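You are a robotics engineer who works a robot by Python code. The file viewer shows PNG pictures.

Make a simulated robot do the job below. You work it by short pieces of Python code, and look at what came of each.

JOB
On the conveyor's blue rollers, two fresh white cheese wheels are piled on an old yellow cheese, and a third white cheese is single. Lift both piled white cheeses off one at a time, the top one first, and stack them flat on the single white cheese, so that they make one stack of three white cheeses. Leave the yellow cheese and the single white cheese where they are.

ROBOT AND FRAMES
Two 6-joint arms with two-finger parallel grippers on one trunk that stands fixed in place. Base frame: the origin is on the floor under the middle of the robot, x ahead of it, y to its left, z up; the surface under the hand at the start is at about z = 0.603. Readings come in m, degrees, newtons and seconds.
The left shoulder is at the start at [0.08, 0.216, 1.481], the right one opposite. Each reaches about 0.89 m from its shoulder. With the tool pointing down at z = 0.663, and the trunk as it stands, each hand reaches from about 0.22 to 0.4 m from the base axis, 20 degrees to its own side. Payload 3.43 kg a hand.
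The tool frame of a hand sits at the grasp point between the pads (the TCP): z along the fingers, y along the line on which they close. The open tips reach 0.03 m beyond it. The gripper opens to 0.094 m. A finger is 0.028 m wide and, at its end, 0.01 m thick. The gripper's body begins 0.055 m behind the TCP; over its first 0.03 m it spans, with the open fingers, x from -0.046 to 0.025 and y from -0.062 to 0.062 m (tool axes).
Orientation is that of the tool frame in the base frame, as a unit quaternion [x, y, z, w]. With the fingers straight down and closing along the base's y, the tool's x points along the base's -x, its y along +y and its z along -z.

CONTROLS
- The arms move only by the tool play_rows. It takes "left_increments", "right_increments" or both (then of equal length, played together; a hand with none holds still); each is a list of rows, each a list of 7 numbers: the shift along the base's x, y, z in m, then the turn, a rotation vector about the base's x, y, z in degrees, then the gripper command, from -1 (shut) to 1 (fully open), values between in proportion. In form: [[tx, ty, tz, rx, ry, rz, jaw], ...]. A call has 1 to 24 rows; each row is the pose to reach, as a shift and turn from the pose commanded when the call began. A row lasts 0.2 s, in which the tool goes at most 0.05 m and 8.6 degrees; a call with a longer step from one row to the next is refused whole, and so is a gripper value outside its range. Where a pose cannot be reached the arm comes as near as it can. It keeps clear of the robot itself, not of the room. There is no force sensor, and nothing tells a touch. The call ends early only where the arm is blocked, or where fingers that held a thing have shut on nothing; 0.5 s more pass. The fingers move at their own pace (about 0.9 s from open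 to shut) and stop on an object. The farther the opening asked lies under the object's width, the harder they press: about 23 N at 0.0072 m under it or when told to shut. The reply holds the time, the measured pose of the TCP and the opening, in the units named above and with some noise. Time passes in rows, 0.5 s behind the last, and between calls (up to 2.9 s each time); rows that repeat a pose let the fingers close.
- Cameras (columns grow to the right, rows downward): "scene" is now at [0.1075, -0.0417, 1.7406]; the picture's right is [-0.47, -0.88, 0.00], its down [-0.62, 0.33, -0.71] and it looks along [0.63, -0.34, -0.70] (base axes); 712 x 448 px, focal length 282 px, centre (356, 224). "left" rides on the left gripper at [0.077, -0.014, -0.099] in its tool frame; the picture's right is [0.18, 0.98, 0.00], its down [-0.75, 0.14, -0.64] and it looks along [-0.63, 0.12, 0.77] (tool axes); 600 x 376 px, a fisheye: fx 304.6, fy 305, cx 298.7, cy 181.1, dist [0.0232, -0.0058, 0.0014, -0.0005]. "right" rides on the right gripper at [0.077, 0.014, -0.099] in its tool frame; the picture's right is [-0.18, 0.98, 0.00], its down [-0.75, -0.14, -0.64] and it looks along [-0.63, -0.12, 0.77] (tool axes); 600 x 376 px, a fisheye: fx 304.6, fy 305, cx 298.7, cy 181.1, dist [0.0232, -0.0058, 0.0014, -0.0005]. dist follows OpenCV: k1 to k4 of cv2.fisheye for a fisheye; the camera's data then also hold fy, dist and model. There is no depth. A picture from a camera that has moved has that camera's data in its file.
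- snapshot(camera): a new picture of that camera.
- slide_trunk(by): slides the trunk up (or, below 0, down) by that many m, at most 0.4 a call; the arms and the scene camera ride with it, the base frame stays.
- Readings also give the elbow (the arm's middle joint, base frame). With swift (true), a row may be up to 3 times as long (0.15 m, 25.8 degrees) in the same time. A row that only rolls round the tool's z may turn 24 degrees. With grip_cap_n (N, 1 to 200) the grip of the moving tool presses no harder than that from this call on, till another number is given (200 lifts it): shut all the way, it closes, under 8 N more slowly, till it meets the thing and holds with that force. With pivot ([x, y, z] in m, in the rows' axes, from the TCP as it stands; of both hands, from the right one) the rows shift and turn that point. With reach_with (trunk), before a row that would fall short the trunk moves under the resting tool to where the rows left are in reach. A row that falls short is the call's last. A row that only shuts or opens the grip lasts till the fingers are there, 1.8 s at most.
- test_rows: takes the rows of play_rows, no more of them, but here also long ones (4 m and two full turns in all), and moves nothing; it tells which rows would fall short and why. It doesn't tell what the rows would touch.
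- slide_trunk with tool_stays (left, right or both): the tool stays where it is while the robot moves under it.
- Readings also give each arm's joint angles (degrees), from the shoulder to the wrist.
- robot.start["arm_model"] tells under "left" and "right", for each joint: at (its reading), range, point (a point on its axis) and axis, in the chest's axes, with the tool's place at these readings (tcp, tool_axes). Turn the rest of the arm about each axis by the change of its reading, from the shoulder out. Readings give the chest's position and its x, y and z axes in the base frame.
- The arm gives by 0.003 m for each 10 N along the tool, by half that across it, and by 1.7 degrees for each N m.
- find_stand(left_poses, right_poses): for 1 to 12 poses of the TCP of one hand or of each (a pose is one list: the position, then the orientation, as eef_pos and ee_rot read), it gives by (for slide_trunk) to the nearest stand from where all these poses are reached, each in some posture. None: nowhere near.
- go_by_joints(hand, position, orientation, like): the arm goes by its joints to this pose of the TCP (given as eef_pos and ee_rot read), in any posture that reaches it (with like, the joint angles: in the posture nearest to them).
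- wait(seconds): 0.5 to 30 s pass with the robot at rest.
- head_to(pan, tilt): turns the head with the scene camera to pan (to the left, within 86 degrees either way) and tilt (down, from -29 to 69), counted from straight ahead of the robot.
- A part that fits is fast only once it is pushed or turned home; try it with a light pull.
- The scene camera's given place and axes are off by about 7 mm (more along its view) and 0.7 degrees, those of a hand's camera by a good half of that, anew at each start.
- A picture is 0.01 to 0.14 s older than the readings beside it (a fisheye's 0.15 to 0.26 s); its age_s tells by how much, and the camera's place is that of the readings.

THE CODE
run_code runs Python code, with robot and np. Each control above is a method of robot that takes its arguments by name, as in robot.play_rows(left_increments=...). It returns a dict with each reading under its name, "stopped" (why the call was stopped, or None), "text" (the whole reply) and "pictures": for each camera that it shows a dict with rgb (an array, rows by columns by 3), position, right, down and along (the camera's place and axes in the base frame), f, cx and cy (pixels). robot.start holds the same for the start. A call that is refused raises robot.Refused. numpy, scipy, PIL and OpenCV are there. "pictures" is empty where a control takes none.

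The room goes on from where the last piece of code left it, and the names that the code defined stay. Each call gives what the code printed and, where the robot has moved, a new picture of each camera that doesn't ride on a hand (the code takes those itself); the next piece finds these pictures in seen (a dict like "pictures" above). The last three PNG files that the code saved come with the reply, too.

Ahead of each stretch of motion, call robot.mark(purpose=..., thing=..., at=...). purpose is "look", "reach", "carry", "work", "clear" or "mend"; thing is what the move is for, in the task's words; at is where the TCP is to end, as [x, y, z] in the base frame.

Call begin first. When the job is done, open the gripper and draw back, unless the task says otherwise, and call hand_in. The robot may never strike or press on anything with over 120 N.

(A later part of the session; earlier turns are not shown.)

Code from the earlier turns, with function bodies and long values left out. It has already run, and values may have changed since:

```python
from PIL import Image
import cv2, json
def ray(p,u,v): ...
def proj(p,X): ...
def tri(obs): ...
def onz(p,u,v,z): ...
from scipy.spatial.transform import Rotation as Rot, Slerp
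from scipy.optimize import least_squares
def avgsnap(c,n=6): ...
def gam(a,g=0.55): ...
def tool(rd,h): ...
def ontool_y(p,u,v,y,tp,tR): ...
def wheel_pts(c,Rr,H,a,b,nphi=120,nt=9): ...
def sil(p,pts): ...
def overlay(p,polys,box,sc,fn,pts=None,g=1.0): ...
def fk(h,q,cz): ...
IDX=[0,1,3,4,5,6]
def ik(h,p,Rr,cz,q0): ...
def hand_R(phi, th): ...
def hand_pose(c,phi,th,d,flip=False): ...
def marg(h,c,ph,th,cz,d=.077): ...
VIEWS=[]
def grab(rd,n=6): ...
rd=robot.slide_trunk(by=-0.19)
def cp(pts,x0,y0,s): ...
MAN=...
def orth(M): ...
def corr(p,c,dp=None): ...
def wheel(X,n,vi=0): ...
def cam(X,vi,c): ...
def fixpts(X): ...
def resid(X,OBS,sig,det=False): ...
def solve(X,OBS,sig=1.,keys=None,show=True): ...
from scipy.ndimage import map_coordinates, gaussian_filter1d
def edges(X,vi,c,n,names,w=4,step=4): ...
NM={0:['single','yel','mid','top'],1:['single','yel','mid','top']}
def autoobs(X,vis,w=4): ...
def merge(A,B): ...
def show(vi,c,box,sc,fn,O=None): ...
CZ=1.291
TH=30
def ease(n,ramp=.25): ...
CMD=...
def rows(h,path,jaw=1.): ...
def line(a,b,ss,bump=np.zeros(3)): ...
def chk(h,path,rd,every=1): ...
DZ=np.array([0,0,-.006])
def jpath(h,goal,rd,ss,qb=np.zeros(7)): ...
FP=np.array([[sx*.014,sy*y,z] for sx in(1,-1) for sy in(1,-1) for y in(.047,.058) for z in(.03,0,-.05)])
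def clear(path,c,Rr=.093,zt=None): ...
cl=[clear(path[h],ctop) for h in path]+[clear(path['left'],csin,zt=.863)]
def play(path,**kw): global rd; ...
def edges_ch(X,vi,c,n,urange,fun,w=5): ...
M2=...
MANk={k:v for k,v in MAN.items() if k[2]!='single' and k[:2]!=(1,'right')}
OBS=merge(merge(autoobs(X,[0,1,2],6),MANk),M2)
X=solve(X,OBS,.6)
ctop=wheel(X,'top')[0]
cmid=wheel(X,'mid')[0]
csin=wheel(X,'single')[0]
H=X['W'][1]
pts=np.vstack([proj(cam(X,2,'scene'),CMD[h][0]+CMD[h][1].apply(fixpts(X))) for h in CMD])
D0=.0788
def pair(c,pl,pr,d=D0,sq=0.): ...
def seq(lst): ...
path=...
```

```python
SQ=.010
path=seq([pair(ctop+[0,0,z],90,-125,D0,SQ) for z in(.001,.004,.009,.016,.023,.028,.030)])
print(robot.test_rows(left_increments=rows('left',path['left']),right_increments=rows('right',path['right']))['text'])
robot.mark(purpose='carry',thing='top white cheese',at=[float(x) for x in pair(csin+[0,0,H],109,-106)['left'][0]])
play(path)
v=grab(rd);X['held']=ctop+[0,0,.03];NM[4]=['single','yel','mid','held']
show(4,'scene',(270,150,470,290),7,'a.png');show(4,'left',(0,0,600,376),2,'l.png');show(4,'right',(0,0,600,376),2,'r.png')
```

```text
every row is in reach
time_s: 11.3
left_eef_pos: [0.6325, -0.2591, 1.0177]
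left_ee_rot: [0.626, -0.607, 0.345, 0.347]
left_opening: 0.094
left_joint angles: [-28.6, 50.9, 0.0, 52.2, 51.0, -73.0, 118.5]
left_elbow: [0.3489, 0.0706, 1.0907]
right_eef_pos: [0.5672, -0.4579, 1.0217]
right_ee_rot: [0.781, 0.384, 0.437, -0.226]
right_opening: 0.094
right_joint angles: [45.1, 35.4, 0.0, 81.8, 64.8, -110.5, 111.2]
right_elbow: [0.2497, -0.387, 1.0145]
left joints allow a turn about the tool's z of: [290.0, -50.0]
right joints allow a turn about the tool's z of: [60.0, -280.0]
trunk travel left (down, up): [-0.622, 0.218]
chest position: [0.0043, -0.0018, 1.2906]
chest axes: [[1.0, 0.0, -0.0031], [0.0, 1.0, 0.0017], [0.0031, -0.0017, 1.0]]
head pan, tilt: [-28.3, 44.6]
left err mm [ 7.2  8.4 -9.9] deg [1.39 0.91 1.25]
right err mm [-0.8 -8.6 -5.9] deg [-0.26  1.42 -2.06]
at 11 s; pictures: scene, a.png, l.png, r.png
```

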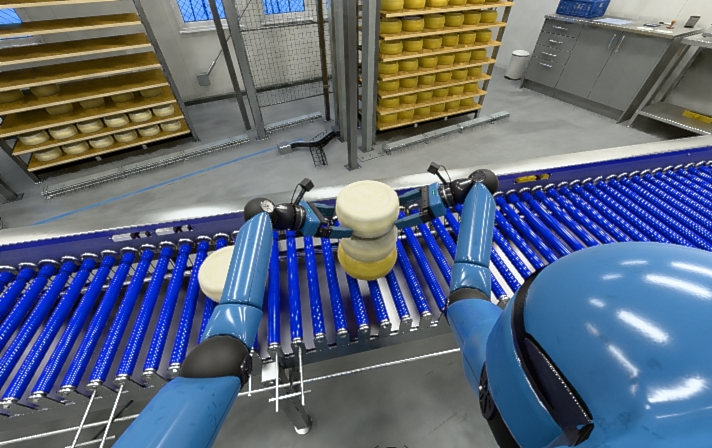

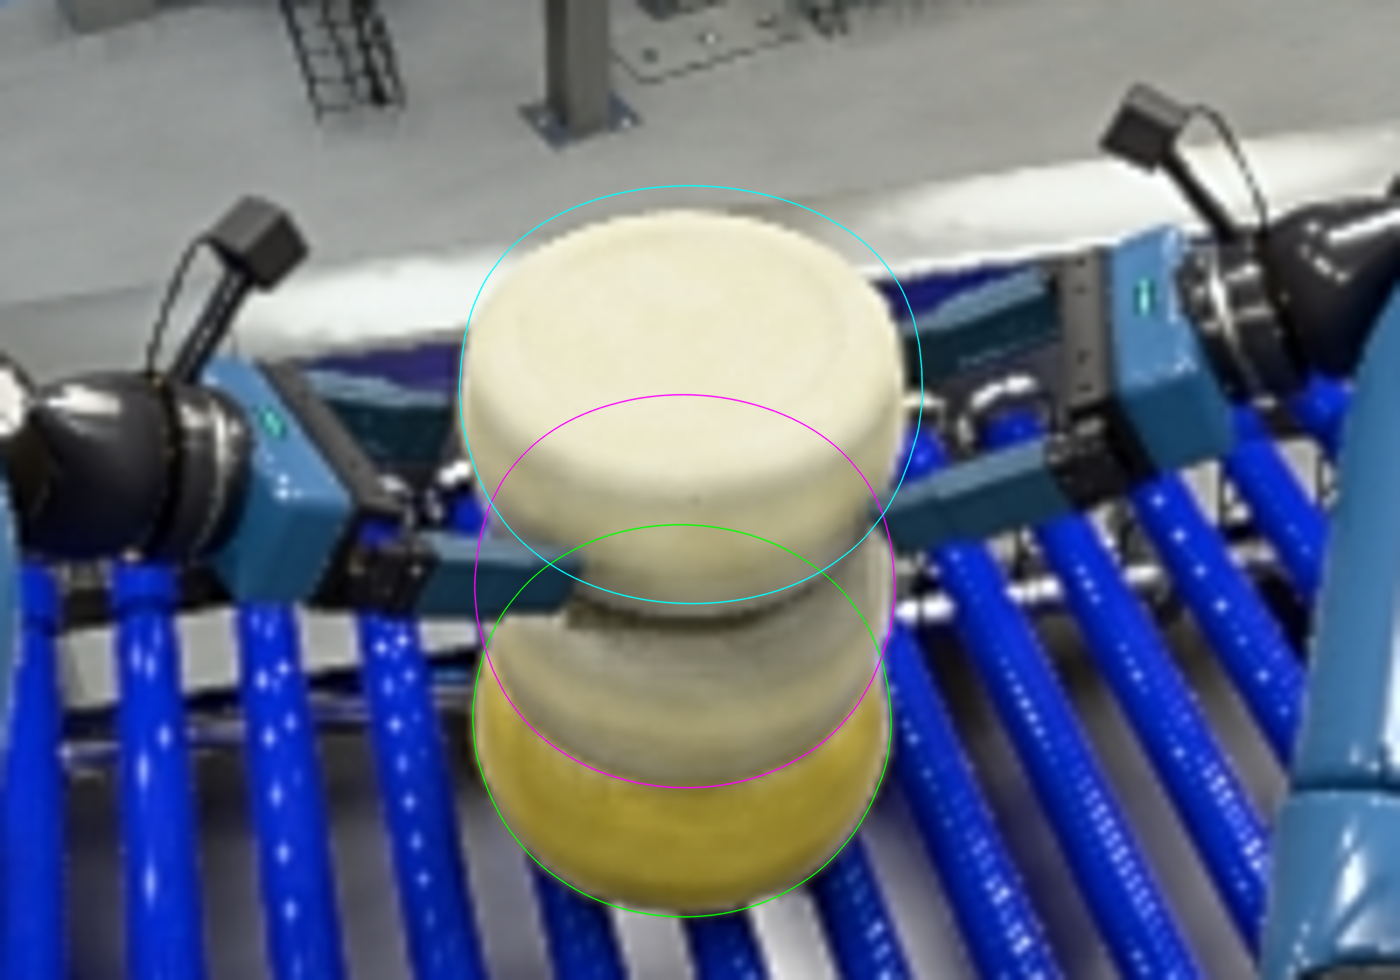

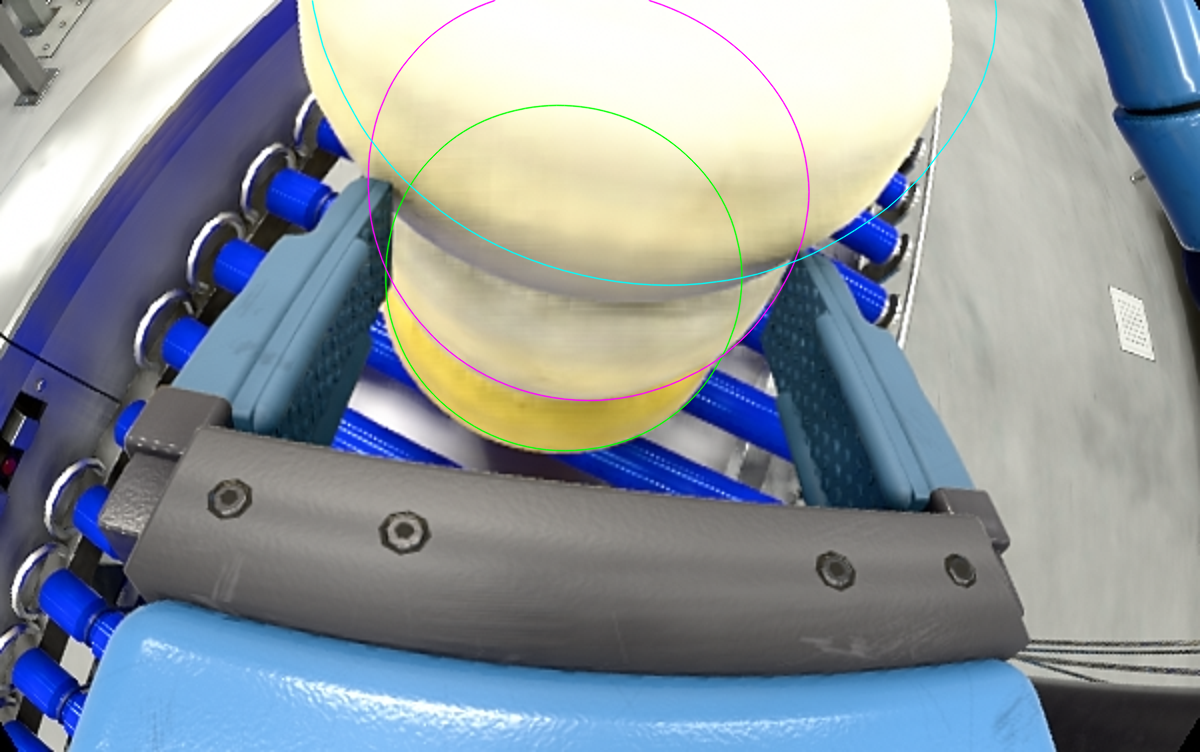

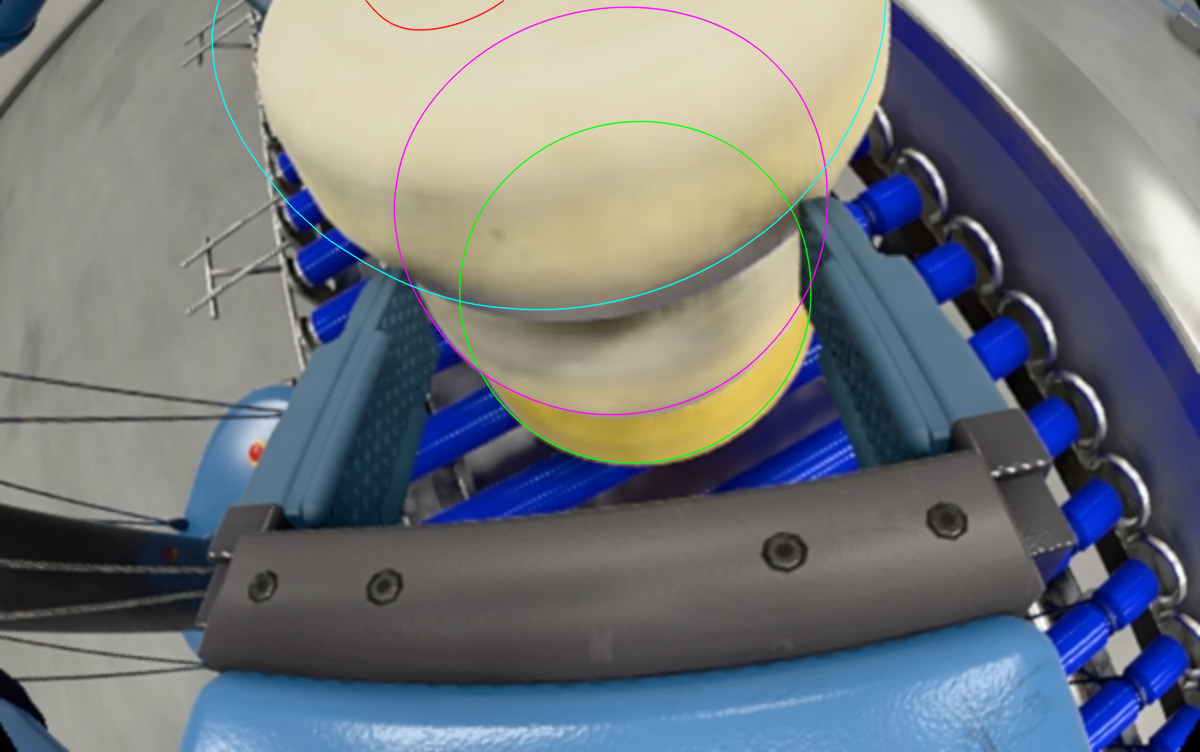

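```python
def edges_any(p,pts3,w,step,mask=None):
    img=p['rgb'].astype(float);Hh,Ww=img.shape[:2];poly,eq=sil(p,pts3)
    pl=np.vstack([poly,poly[:1]]);sl=np.r_[0,np.cumsum(np.linalg.norm(np.diff(pl,axis=0),axis=1))];out=[]
    for s_ in np.arange(0,sl[-1],step):
        q=np.array([np.interp(s_,sl,pl[:,0]),np.interp(s_,sl,pl[:,1])]);nn=eq[np.argmax(eq[:,:2]@q+eq[:,2]),:2]
        if not(4<q[0]<Ww-5 and 4<q[1]<Hh-5): continue
        if mask is not None and not mask(q): continue
        t=np.arange(-w-3,w+3.01,.25);pp=q+t[:,None]*nn
        pr=np.stack([map_coordinates(img[...,k],[pp[:,1],pp[:,0]],order=1,mode='nearest') for k in range(3)],1)
        g=gaussian_filter1d(pr[:,0],2,order=1);g[:12]=0;g[-12:]=0;i=np.argmin(g)
        if i<=12 or i>=len(t)-13: continue
        ins,ou=pr[i-10],pr[i+10]
        if not(ins[0]>130 and ins[0]>=ins[2]+8 and ins[0]-ou[0]>45): continue
        out.append(pp[i])
    return np.array(out).reshape(-1,2)
def fitwheel(vi,c0,others,cams=('scene','left','right'),tilt=True,draw=None):
    base=wheel_pts([0,0,0],*X['W']);x=np.r_[c0,0,0]
    P3=lambda x:Rot.from_rotvec([x[3],x[4],0]).apply(base)+x[:3]
    for w in(8,4,3):
        E={}
        for c in cams:
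            p=cam(X,vi,c);eqs=[sil(p,wheel_pts(wheel(X,m)[0],*wheel(X,m)[1]))[1] for m in others]
            for h in('left','right'):
                tp,tR=tool(VIEWS[vi]['rd'],h)
                if c in('scene',h):
                    for sg in(1,-1): eqs.append(sil(p,tp+tR.apply(FP[FP[:,1]*sg>0]))[1])
            E[c]=edges_any(p,P3(x),w if c!='scene' else max(2,w/2),2 if c=='scene' else 4,lambda q:all((e[:,:2]@q+e[:,2]).max()>3 for e in eqs))
        def f(x):
            r=[]
            for c in cams:
                if len(E[c]):
                    eq=sil(cam(X,vi,c),P3(x))[1];r.append((E[c]@eq[:,:2].T+eq[:,2]).max(1)/(.6 if c=='scene' else 1.5))
            return np.concatenate(r+[x[3:]/(.1 if tilt else .0001)])
        s=least_squares(f,x,x_scale=.003,loss='soft_l1');x=s.x
    print('centre',x[:3],'tilt',np.degrees(x[3:]),'rms',np.sqrt(np.mean(s.fun**2)),{c:len(E[c]) for c in E})
    if draw:
        for c,box,sc,fn in draw:
            p=cam(X,vi,c);overlay(p,[sil(p,P3(x))[0]]+[sil(p,wheel_pts(wheel(X,m)[0],*wheel(X,m)[1]))[0] for m in others],box,sc,fn,E.get(c))
    return x
x3=fitwheel(3,ctop,['mid','yel'])
x4=fitwheel(4,ctop+[.006,0,.02],['mid','yel'],draw=[('scene',(270,150,470,290),6,'a.png')])
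def carry(c0,c1,a0,a1,n,zfun):
    return seq([pair(np.r_[(c0+(c1-c0)*s)[:2],zfun(s)],a0[0]+(a1[0]-a0[0])*s,a0[1]+(a1[1]-a0[1])*s,D0,SQ) for s in ease(n,.3)])
sm=lambda t:(lambda u:u*u*(3-2*u))(np.clip(t,0,1))
c0=ctop+[0,0,.03];c1=csin+[-.007,0,H+.04]
path=carry(c0,c1,(90,-125),(109,-106),20,lambda s:c0[2]+.008*sm(s/.25)+(c1[2]-c0[2]-.008)*np.clip((s-.6)/.4,0,1)**1.7)
for h in path: chk(h,path[h],rd,2)
print(robot.test_rows(left_increments=rows('left',path['left']),right_increments=rows('right',path['right']))['text'])
```

```text
centre [ 0.6295 -0.369   0.998 ] tilt [ 2.0827 -1.5211] rms 0.7557708546338987 {'scene': 35, 'left': 42, 'right': 57}
centre [ 0.6333 -0.3689  1.0163] tilt [1.9223 1.7617] rms 0.924830861878257 {'scene': 36, 'left': 43, 'right': 51}
left 0 [ 0.626 -0.265  1.028] [-29.  51.  52.  52. -73. 117.] e0 step 0.003 0.1 elb [0.35 0.07 1.09] wr [ 0.63 -0.09  1.13]
left 2 [ 0.631 -0.245  1.029] [-27.  50.  56.  52. -74. 118.] e0 step 0.013 0.6 elb [0.35 0.08 1.08] wr [ 0.63 -0.07  1.13]
left 4 [ 0.64  -0.206  1.033] [-24.  47.  62.  52. -78. 120.] e0 step 0.023 1.0 elb [0.35 0.1  1.07] wr [ 0.63 -0.03  1.14]
left 6 [ 0.653 -0.15   1.036] [-19.  44.  68.  53. -82. 121.] e0 step 0.030 1.4 elb [0.34 0.13 1.06] wr [0.64 0.03 1.14]
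left 8 [ 0.668 -0.091  1.036] [-13.  42.  71.  54. -85. 121.] e0 step 0.030 1.4 elb [0.34 0.15 1.05] wr [0.64 0.08 1.14]
left 10 [ 0.682 -0.033  1.036] [ -8.  41.  73.  55. -87. 120.] e0 step 0.030 1.4 elb [0.35 0.18 1.04] wr [0.65 0.14 1.14]
left 12 [0.696 0.025 1.025] [ -2.  41.  71.  57. -89. 117.] e0 step 0.031 1.4 elb [0.35 0.21 1.04] wr [0.65 0.2  1.13]
left 14 [0.709 0.08  0.995] [  3.  41.  66.  58. -88. 111.] e0 step 0.032 1.2 elb [0.35 0.23 1.04] wr [0.66 0.25 1.1 ]
left 16 [0.719 0.118 0.965] [  7.  42.  59.  58. -86. 105.] e0 step 0.022 0.8 elb [0.35 0.25 1.04] wr [0.66 0.29 1.07]
left 18 [0.724 0.137 0.948] [  9.  43.  54.  59. -85. 101.] e0 step 0.010 0.3 elb [0.35 0.26 1.05] wr [0.67 0.31 1.05]
left 19 [0.724 0.139 0.946] [  9.  43.  54.  59. -85. 101.] e0 step 0.003 0.1 elb [0.35 0.26 1.05] wr [0.67 0.31 1.05]
right 0 [ 0.569 -0.447  1.028] [  44.   36.   82.   66. -111.  110.] e0 step 0.003 0.1 elb [ 0.25 -0.38  1.02] wr [ 0.47 -0.59  1.13]
right 2 [ 0.577 -0.428  1.029] [  42.   35.   83.   66. -110.  111.] e0 step 0.013 0.6 elb [ 0.26 -0.37  1.01] wr [ 0.48 -0.58  1.13]
right 4 [ 0.592 -0.39   1.033] [  38.   34.   85.   66. -109.  114.] e0 step 0.023 1.0 elb [ 0.27 -0.36  1.01] wr [ 0.5  -0.54  1.14]
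right 6 [ 0.614 -0.336  1.036] [  32.   33.   87.   64. -106.  116.] e0 step 0.030 1.4 elb [ 0.28 -0.34  1.01] wr [ 0.53 -0.49  1.14]
right 8 [ 0.637 -0.28   1.036] [  25.   34.   86.   63. -103.  117.] e0 step 0.031 1.4 elb [ 0.29 -0.31  1.01] wr [ 0.56 -0.44  1.14]
right 10 [ 0.66  -0.223  1.036] [  19.   35.   84.   61. -100.  118.] e0 step 0.031 1.4 elb [ 0.31 -0.29  1.02] wr [ 0.59 -0.38  1.14]
right 12 [ 0.683 -0.166  1.025] [ 12.  37.  79.  59. -95. 117.] e0 step 0.032 1.4 elb [ 0.32 -0.27  1.02] wr [ 0.62 -0.33  1.13]
right 14 [ 0.705 -0.111  0.995] [  6.  39.  69.  58. -89. 112.] e0 step 0.033 1.2 elb [ 0.34 -0.24  1.03] wr [ 0.65 -0.28  1.1 ]
right 16 [ 0.721 -0.073  0.965] [  3.  42.  59.  58. -83. 106.] e0 step 0.023 0.8 elb [ 0.35 -0.23  1.05] wr [ 0.67 -0.24  1.07]
right 18 [ 0.728 -0.053  0.948] [  1.  44.  52.  58. -80. 103.] e0 step 0.010 0.3 elb [ 0.36 -0.22  1.06] wr [ 0.68 -0.22  1.05]
right 19 [ 0.729 -0.051  0.946] [  1.  44.  51.  58. -79. 102.] e0 step 0.003 0.1 elb [ 0.36 -0.22  1.06] wr [ 0.68 -0.22  1.05]
every row is in reach
at 11 s; pictures: scene, a.png
```

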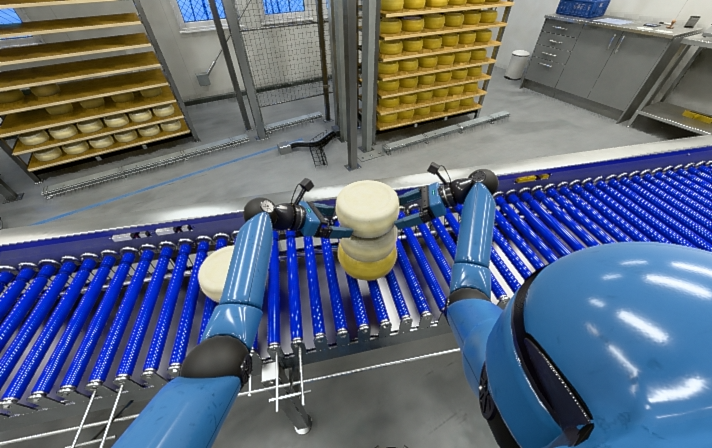

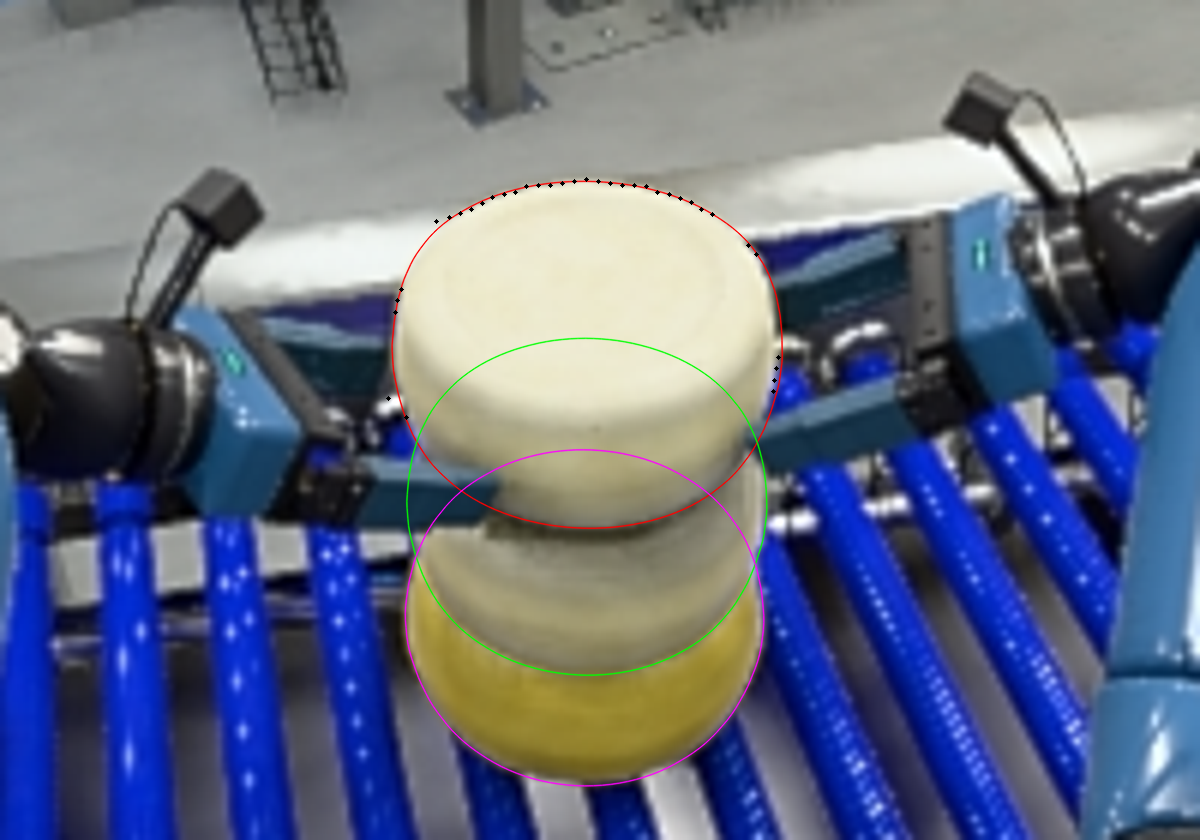

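```python
path=carry(c0,c1,(90,-125),(109,-106),20,lambda s:c0[2]+.012*np.sqrt(min(1,s/.15))+(c1[2]-c0[2]-.012)*np.clip((s-.6)/.4,0,1)**1.7)
t=robot.test_rows(left_increments=rows('left',path['left']),right_increments=rows('right',path['right']))['text'];print(t);assert 'every row' in t
play(path)
v=grab(rd);NM[5]=['single','yel','mid','held']
x5=fitwheel(5,c1+[.007,0,-.014],['single'],draw=[('scene',(150,130,450,320),5,'a.png'),('left',(0,0,600,376),2,'l.png'),('right',(0,0,600,376),2,'r.png')])
print(c1,csin)
```

```text
every row is in reach
time_s: 16.6
left_eef_pos: [0.7237, 0.1398, 0.9474]
left_ee_rot: [0.703, -0.507, 0.407, 0.29]
left_opening: 0.094
left_joint angles: [8.9, 43.4, 0.0, 52.2, 59.1, -84.3, 99.6]
left_elbow: [0.3537, 0.2579, 1.0524]
right_eef_pos: [0.7306, -0.0548, 0.955]
right_ee_rot: [0.686, 0.521, 0.418, -0.289]
right_opening: 0.0939
right_joint angles: [0.9, 43.7, 0.0, 52.8, 58.5, -78.3, 101.9]
right_elbow: [0.3567, -0.222, 1.0553]
left joints allow a turn about the tool's z of: [270.0, -70.0]
right joints allow a turn about the tool's z of: [70.0, -270.0]
trunk travel left (down, up): [-0.622, 0.218]
chest position: [-0.0035, -0.0008, 1.2907]
chest axes: [[1.0, 0.0, 0.0026], [0.0, 1.0, 0.0009], [-0.0026, -0.0009, 1.0]]
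head pan, tilt: [-28.3, 44.6]
left err mm [-0.6  0.3  1.2] deg [ 0.15 -0.25 -0.43]
right err mm [ 1.3 -3.7  8.8] deg [ 0.38 -2.44 -0.87]
centre [0.7673 0.0468 0.9356] tilt [ 0. -0.] rms 5.967146312299316e-09 {'scene': 0, 'left': 1, 'right': 0}
[0.76   0.0451 0.9489] [0.767  0.0451 0.824 ]
at 17 s; pictures: scene, a.png, l.png, r.png
```

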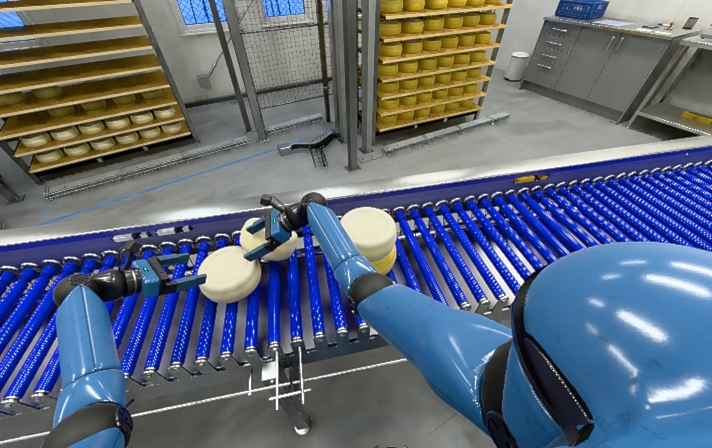

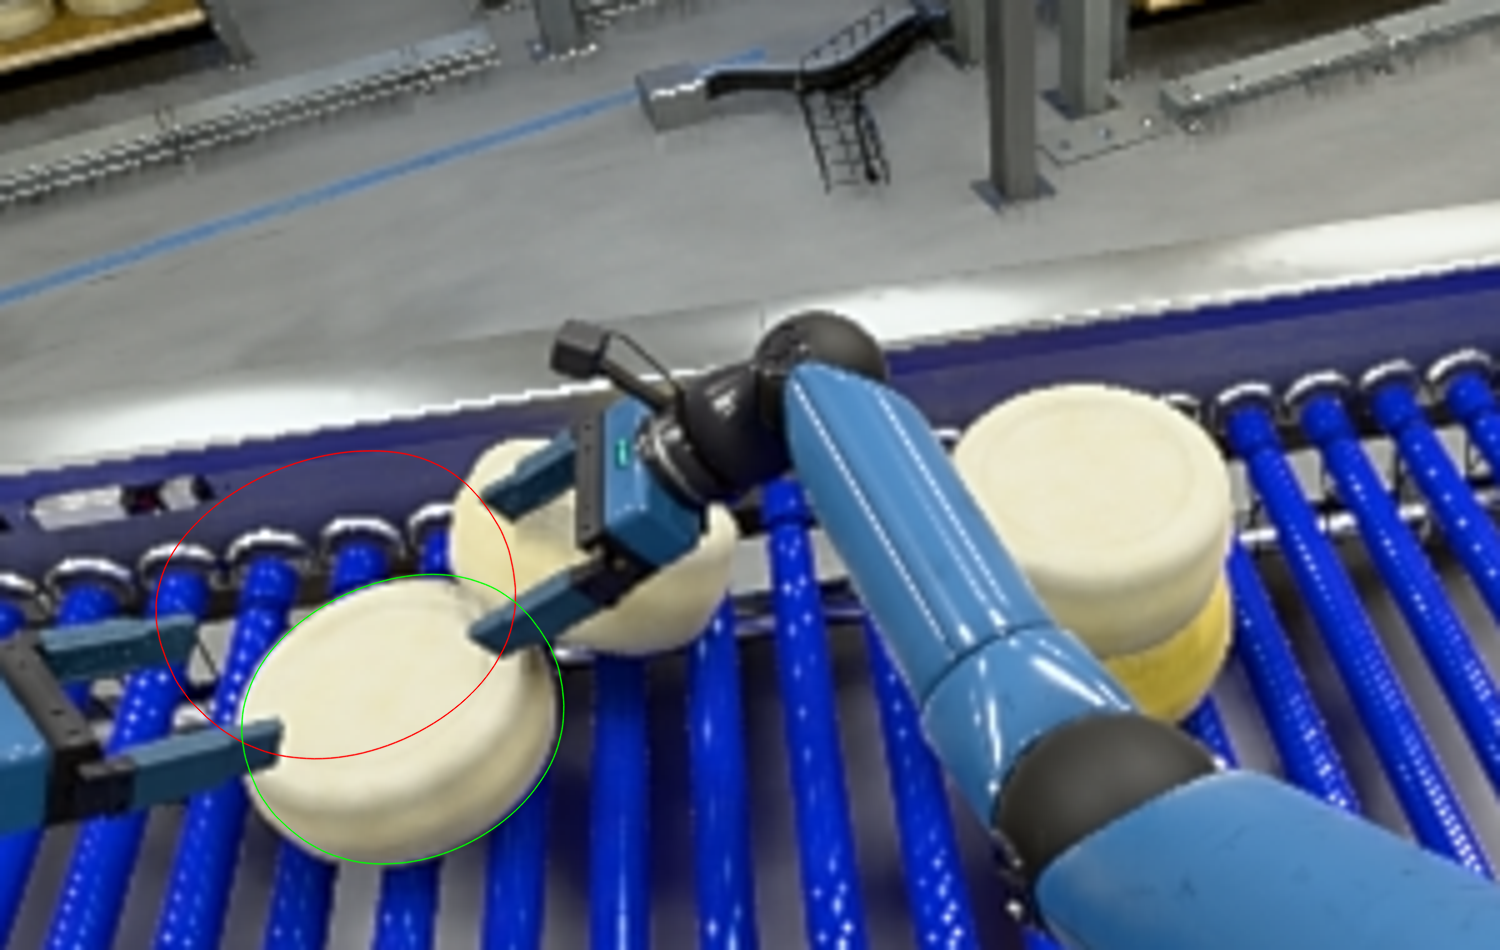

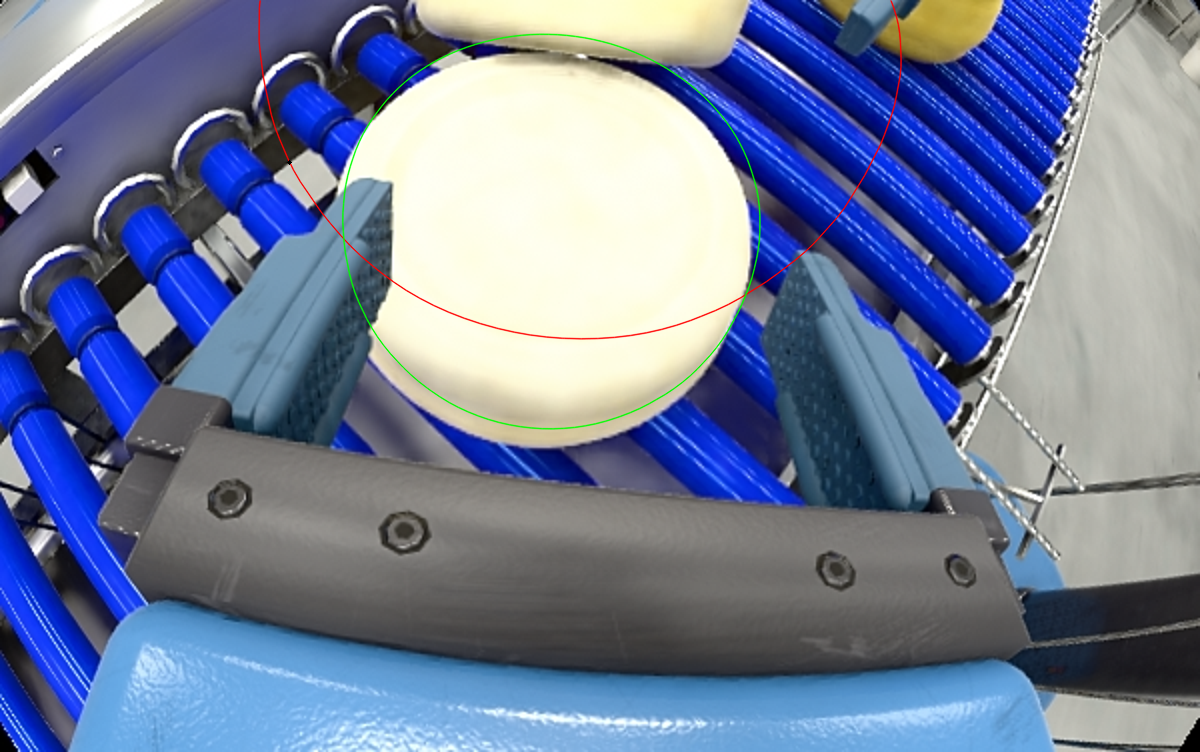

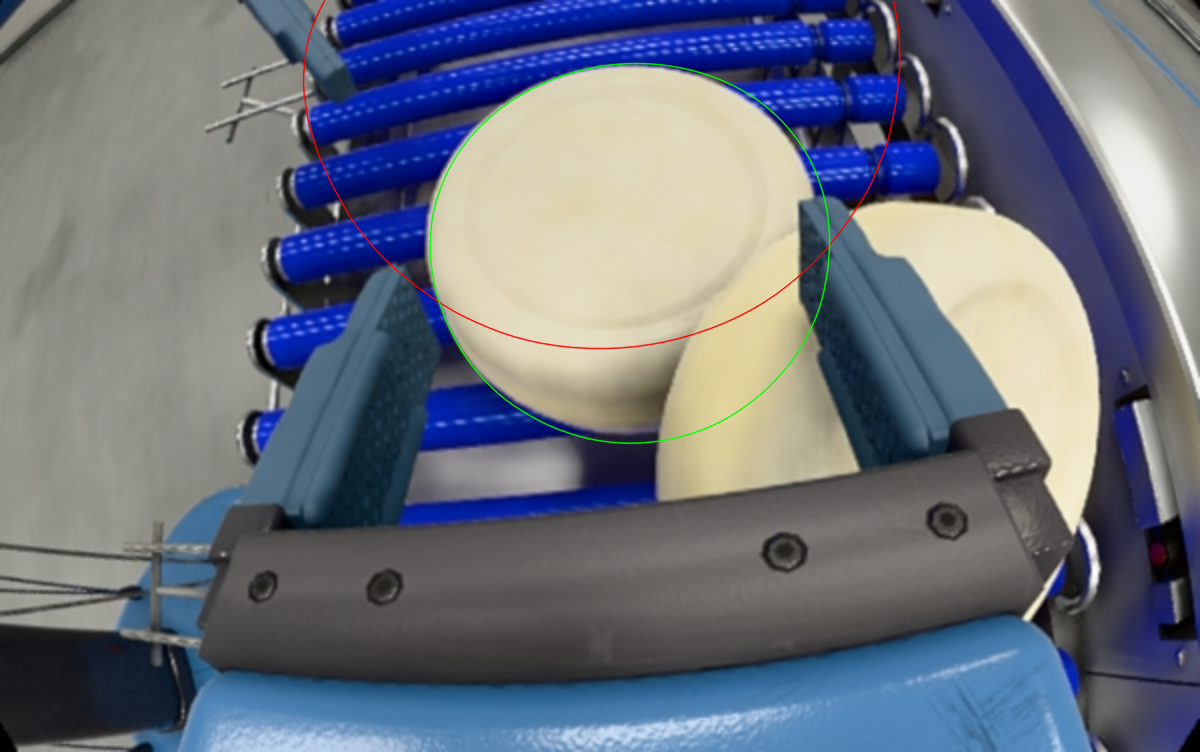

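```python
def fitman(vi,E,starts):
    base=wheel_pts([0,0,0],*X['W']);P3=lambda x:Rot.from_rotvec([x[3],x[4],0]).apply(base)+x[:3]
    def f(x):
        r=[]
        for c in E:
            eq=sil(cam(X,vi,c),P3(x))[1];r.append((E[c]@eq[:,:2].T+eq[:,2]).max(1)/(.7 if c=='scene' else 2))
        return np.concatenate(r)
    res=sorted([least_squares(f,np.array(x,float),x_scale=[.01,.01,.01,.1,.1],loss='soft_l1') for x in starts],key=lambda s:s.cost)
    for s in res: print(round(s.cost,1),s.x[:3],np.degrees(s.x[3:]),'axis',Rot.from_rotvec([*s.x[3:],0]).apply([0,0,1]))
    return res[0].x,P3(res[0].x)
E={'scene':cp([(450,540),(470,470),(520,438),(730,510),(738,560),(700,630),(630,655),(570,640)],150,130,5),
'left':cp([(416,10),(440,35),(520,47),(620,60),(700,67),(735,50),(748,10)],0,0,2),
'right':cp([(657,470),(675,370),(730,280),(795,232),(870,205),(960,207),(1030,235),(1080,300),(1100,400),(1090,490),(1035,610)],0,0,2)}
xf,Pf=fitman(5,E,[[.8,-.1,.86,a,b] for a,b in[(.5,.5),(1,.5),(0,1),(-.5,-.5),(.7,-.5),(-.5,.7)]])
print('z range',Pf[:,2].min(),Pf[:,2].max(),Pf[Pf[:,2].argmin()],Pf[Pf[:,2].argmax()])
for c,box,sc,fn in[('scene',(150,150,350,320),6,'a.png'),('left',(0,0,600,376),2,'l.png'),('right',(0,0,600,376),2,'r.png')]:
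    p=cam(X,5,c);overlay(p,[sil(p,Pf)[0]],box,sc,fn,E[c])
xs=fitwheel(5,csin+[0,.008,0],[],cams=('left','right'),tilt=False)
```

```text
6.0 [ 0.8195 -0.099   0.8541] [34.3573 15.1571] axis [ 0.246  -0.5576  0.7928]
6.0 [ 0.8195 -0.099   0.8541] [34.3573 15.1571] axis [ 0.246  -0.5576  0.7928]
6.0 [ 0.8195 -0.099   0.8541] [34.3573 15.1571] axis [ 0.246  -0.5576  0.7928]
6.0 [ 0.8195 -0.099   0.8541] [34.3573 15.1571] axis [ 0.246  -0.5576  0.7928]
6.0 [ 0.8195 -0.099   0.8541] [34.3573 15.1571] axis [ 0.246  -0.5576  0.7928]
97.1 [ 0.8175 -0.0955  0.8504] [-12.4878 -32.1155] axis [-0.5273  0.205   0.8245]
z range 0.7721584926018493 0.9359790279056149 [ 0.8353 -0.1339  0.7722] [ 0.8038 -0.0641  0.936 ]
centre [0.7662 0.0527 0.8183] tilt [-0.0001 -0.0001] rms 0.6127851201924893 {'left': 120, 'right': 103}
at 17 s; pictures: a.png, l.png, r.png
```

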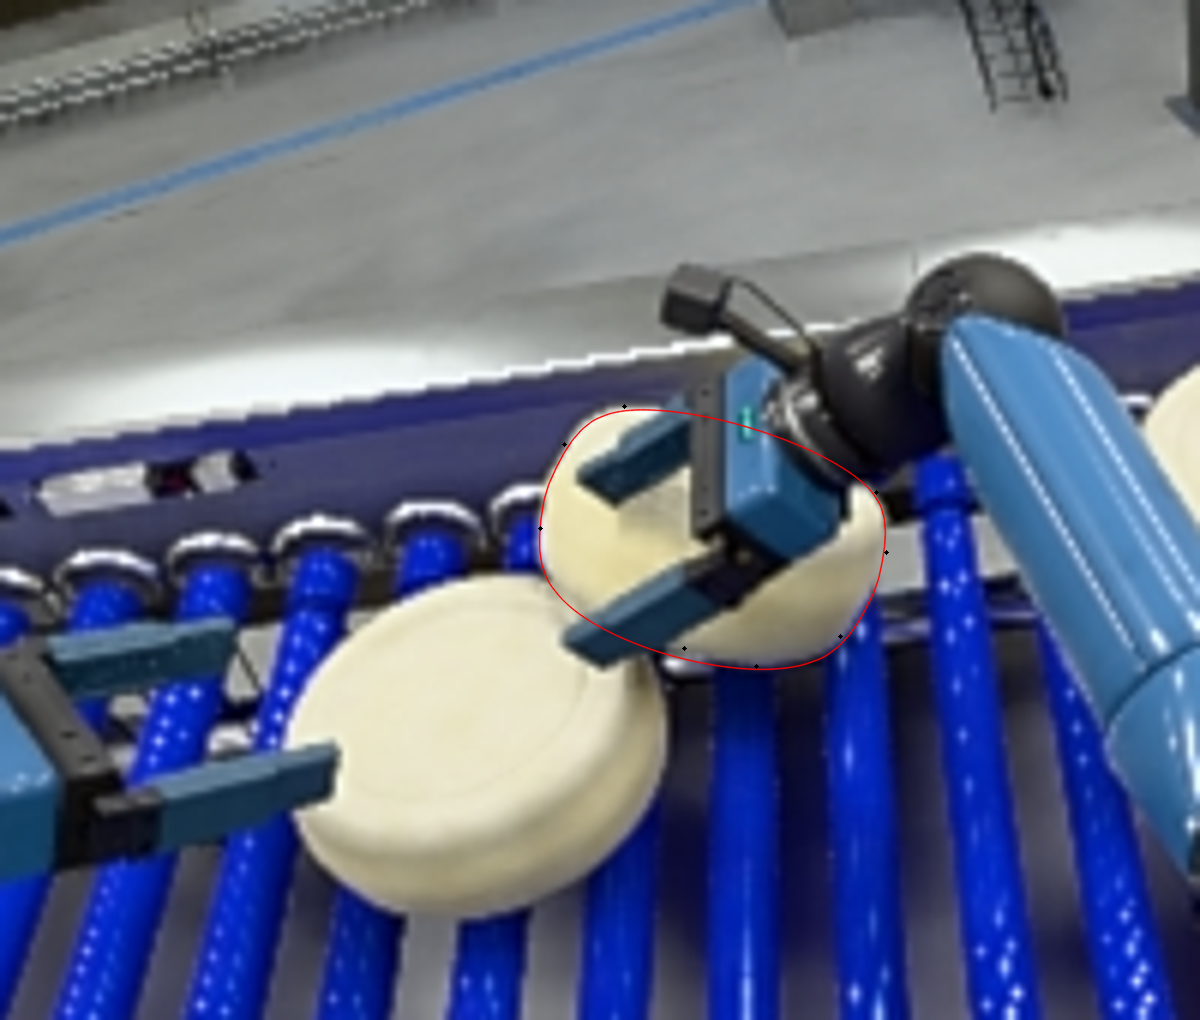

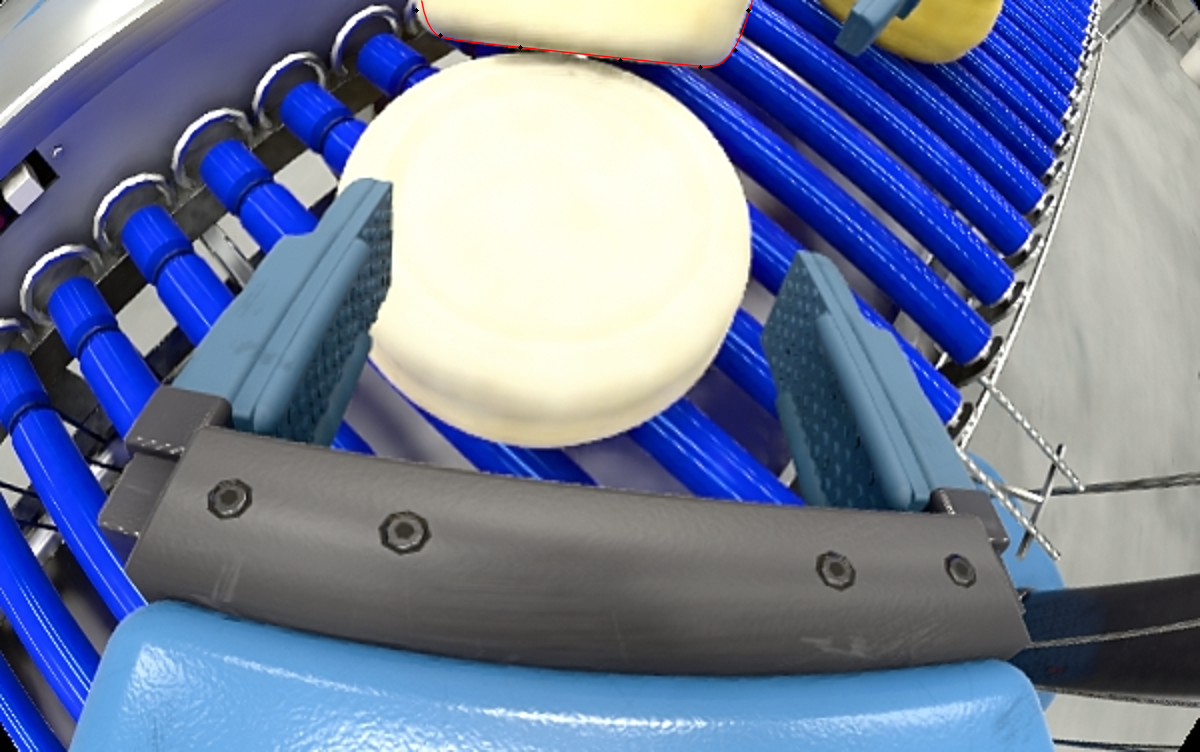

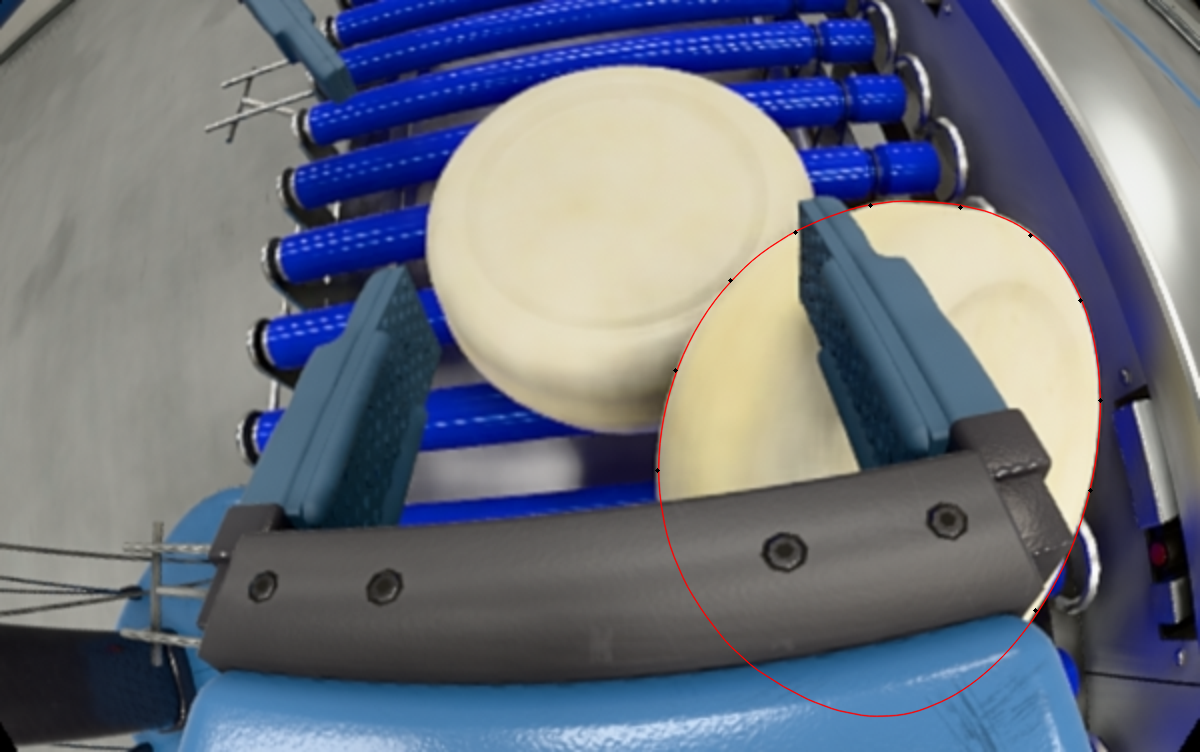

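```python
cmds={2:{h:hand_pose(np.array([.629,-.3685,.9997])+DZ,ph,TH,.0785+.04) for h,ph in(('left',90),('right',-125))},3:pair(ctop,90,-125,D0,.008),4:pair(ctop+[0,0,.03],90,-125,D0,.01),5:dict(CMD)}
def jac(h,q):
    p0,R0_,_=fk(h,q,CZ);J=np.zeros((6,6))
    for k,i in enumerate(IDX):
        qq=q.copy();qq[i]+=.01;p,Rr,_=fk(h,qq,CZ);J[:,k]=np.r_[p-p0,(Rr*R0_.inv()).as_rotvec()]/np.radians(.01)
    return J
DQ={}
for h in('left','right'):
    for vi in(2,3,4,5):
        qm=np.array(VIEWS[vi]['rd'][h+'_joint angles']);qc,e=ik(h,*cmds[vi][h],1.2917,qm);DQ[h,vi]=(qm-qc)[IDX]
        print(h,vi,np.round(DQ[h,vi]-(DQ[h,2] if vi>2 else 0),2),'fk-cmd',np.round(1000*(fk(h,qm,1.2917)[0]-cmds[vi][h][0]),1),VIEWS[vi]['rd']['chest position'])
    J=jac(h,np.array(VIEWS[4]['rd'][h+'_joint angles']));print(J.T)
print(jac('right',np.array(VIEWS[5]['rd']['right_joint angles'])).T)
a=np.hstack([VIEWS[i]['right']['rgb'][20:200,110:450] for i in(3,4)]);b=np.hstack([VIEWS[i]['left']['rgb'][20:200,140:480] for i in(3,4)])
im=np.vstack([a,b]).astype(float);im=np.clip(im+3*(im-cv2.GaussianBlur(im,(0,0),6)),0,255).astype(np.uint8)
Image.fromarray(im).resize((1700,900),Image.BICUBIC).save('a.png')
```

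```text
left 2 [ 0.13  0.21 -0.02  0.08 -0.22  0.07] fk-cmd [1.1 0.8 2.3] [-0.0004, -0.0008, 1.2917]
left 3 [ 0.45 -1.39  2.53 -0.72 -0.02  1.33] fk-cmd [3.1 7.7 1.2] [-0.0011, -0.0009, 1.2917]
left 4 [ 0.63 -0.83  0.88 -1.44 -0.38  1.48] fk-cmd [ 4.9 10.7 -6. ] [0.0043, -0.0018, 1.2906]
left 5 [-0.08  0.51 -1.38  0.11  0.37 -1.05] fk-cmd [ 2.3  0.6 -0.1] [-0.0035, -0.0008, 1.2907]
[[ 0.4729  0.5493  0.0001 -0.0003  0.0001  1.    ]
 [ 0.2372 -0.1294  0.7087 -0.4787 -0.878  -0.0001]
 [ 0.0619 -0.0338  0.404  -0.4787 -0.878  -0.0001]
 [-0.0895 -0.0918  0.1484 -0.8551  0.4662 -0.227 ]
 [ 0.1824 -0.0464  0.0813 -0.4561 -0.4681  0.7569]
 [-0.      0.     -0.     -0.0143  0.8542  0.5197]]
right 2 [-0.21  0.2  -0.15 -0.08 -0.09 -0.06] fk-cmd [1.3 1.  0.8] [-0.0004, -0.0008, 1.2917]
right 3 [ 0.84 -0.26  0.67 -0.38  0.37  0.77] fk-cmd [-2.  -6.5  1. ] [-0.0011, -0.0009, 1.2917]
right 4 [ 0.73 -0.39  0.58 -1.12  0.41  1.31] fk-cmd [-1.9 -6.5 -2.6] [0.0043, -0.0018, 1.2906]
right 5 [ 0.48 -0.84  2.48  0.36  1.04 -0.09] fk-cmd [ 4.4 -3.1  9.3] [-0.0035, -0.0008, 1.2907]
[[-0.2409 -0.4851 -0.      0.0003 -0.0001 -1.    ]
 [ 0.1884 -0.1892  0.5132 -0.7083 -0.7059 -0.0001]
 [-0.0049  0.0049  0.2729 -0.7083 -0.7059 -0.0001]
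 [ 0.0017  0.1139  0.1545  0.6277 -0.6299  0.4574]
 [ 0.1764 -0.085   0.0607 -0.0093 -0.5937 -0.8047]
 [ 0.     -0.     -0.      0.5093  0.6897 -0.5148]]
[[ 0.1608 -0.6527  0.0001  0.0003 -0.0001 -1.    ]
 [ 0.3364 -0.0052  0.6503 -0.0157 -0.9999  0.0001]
 [ 0.1    -0.0015  0.373  -0.0157 -0.9999  0.0001]
 [-0.0178  0.1051  0.17    0.9934 -0.0156  0.1136]
 [ 0.1964 -0.0385  0.0444  0.0887 -0.5241 -0.8471]
 [ 0.     -0.     -0.      0.2726  0.8307 -0.4854]]
at 17 s; pictures: a.png
```

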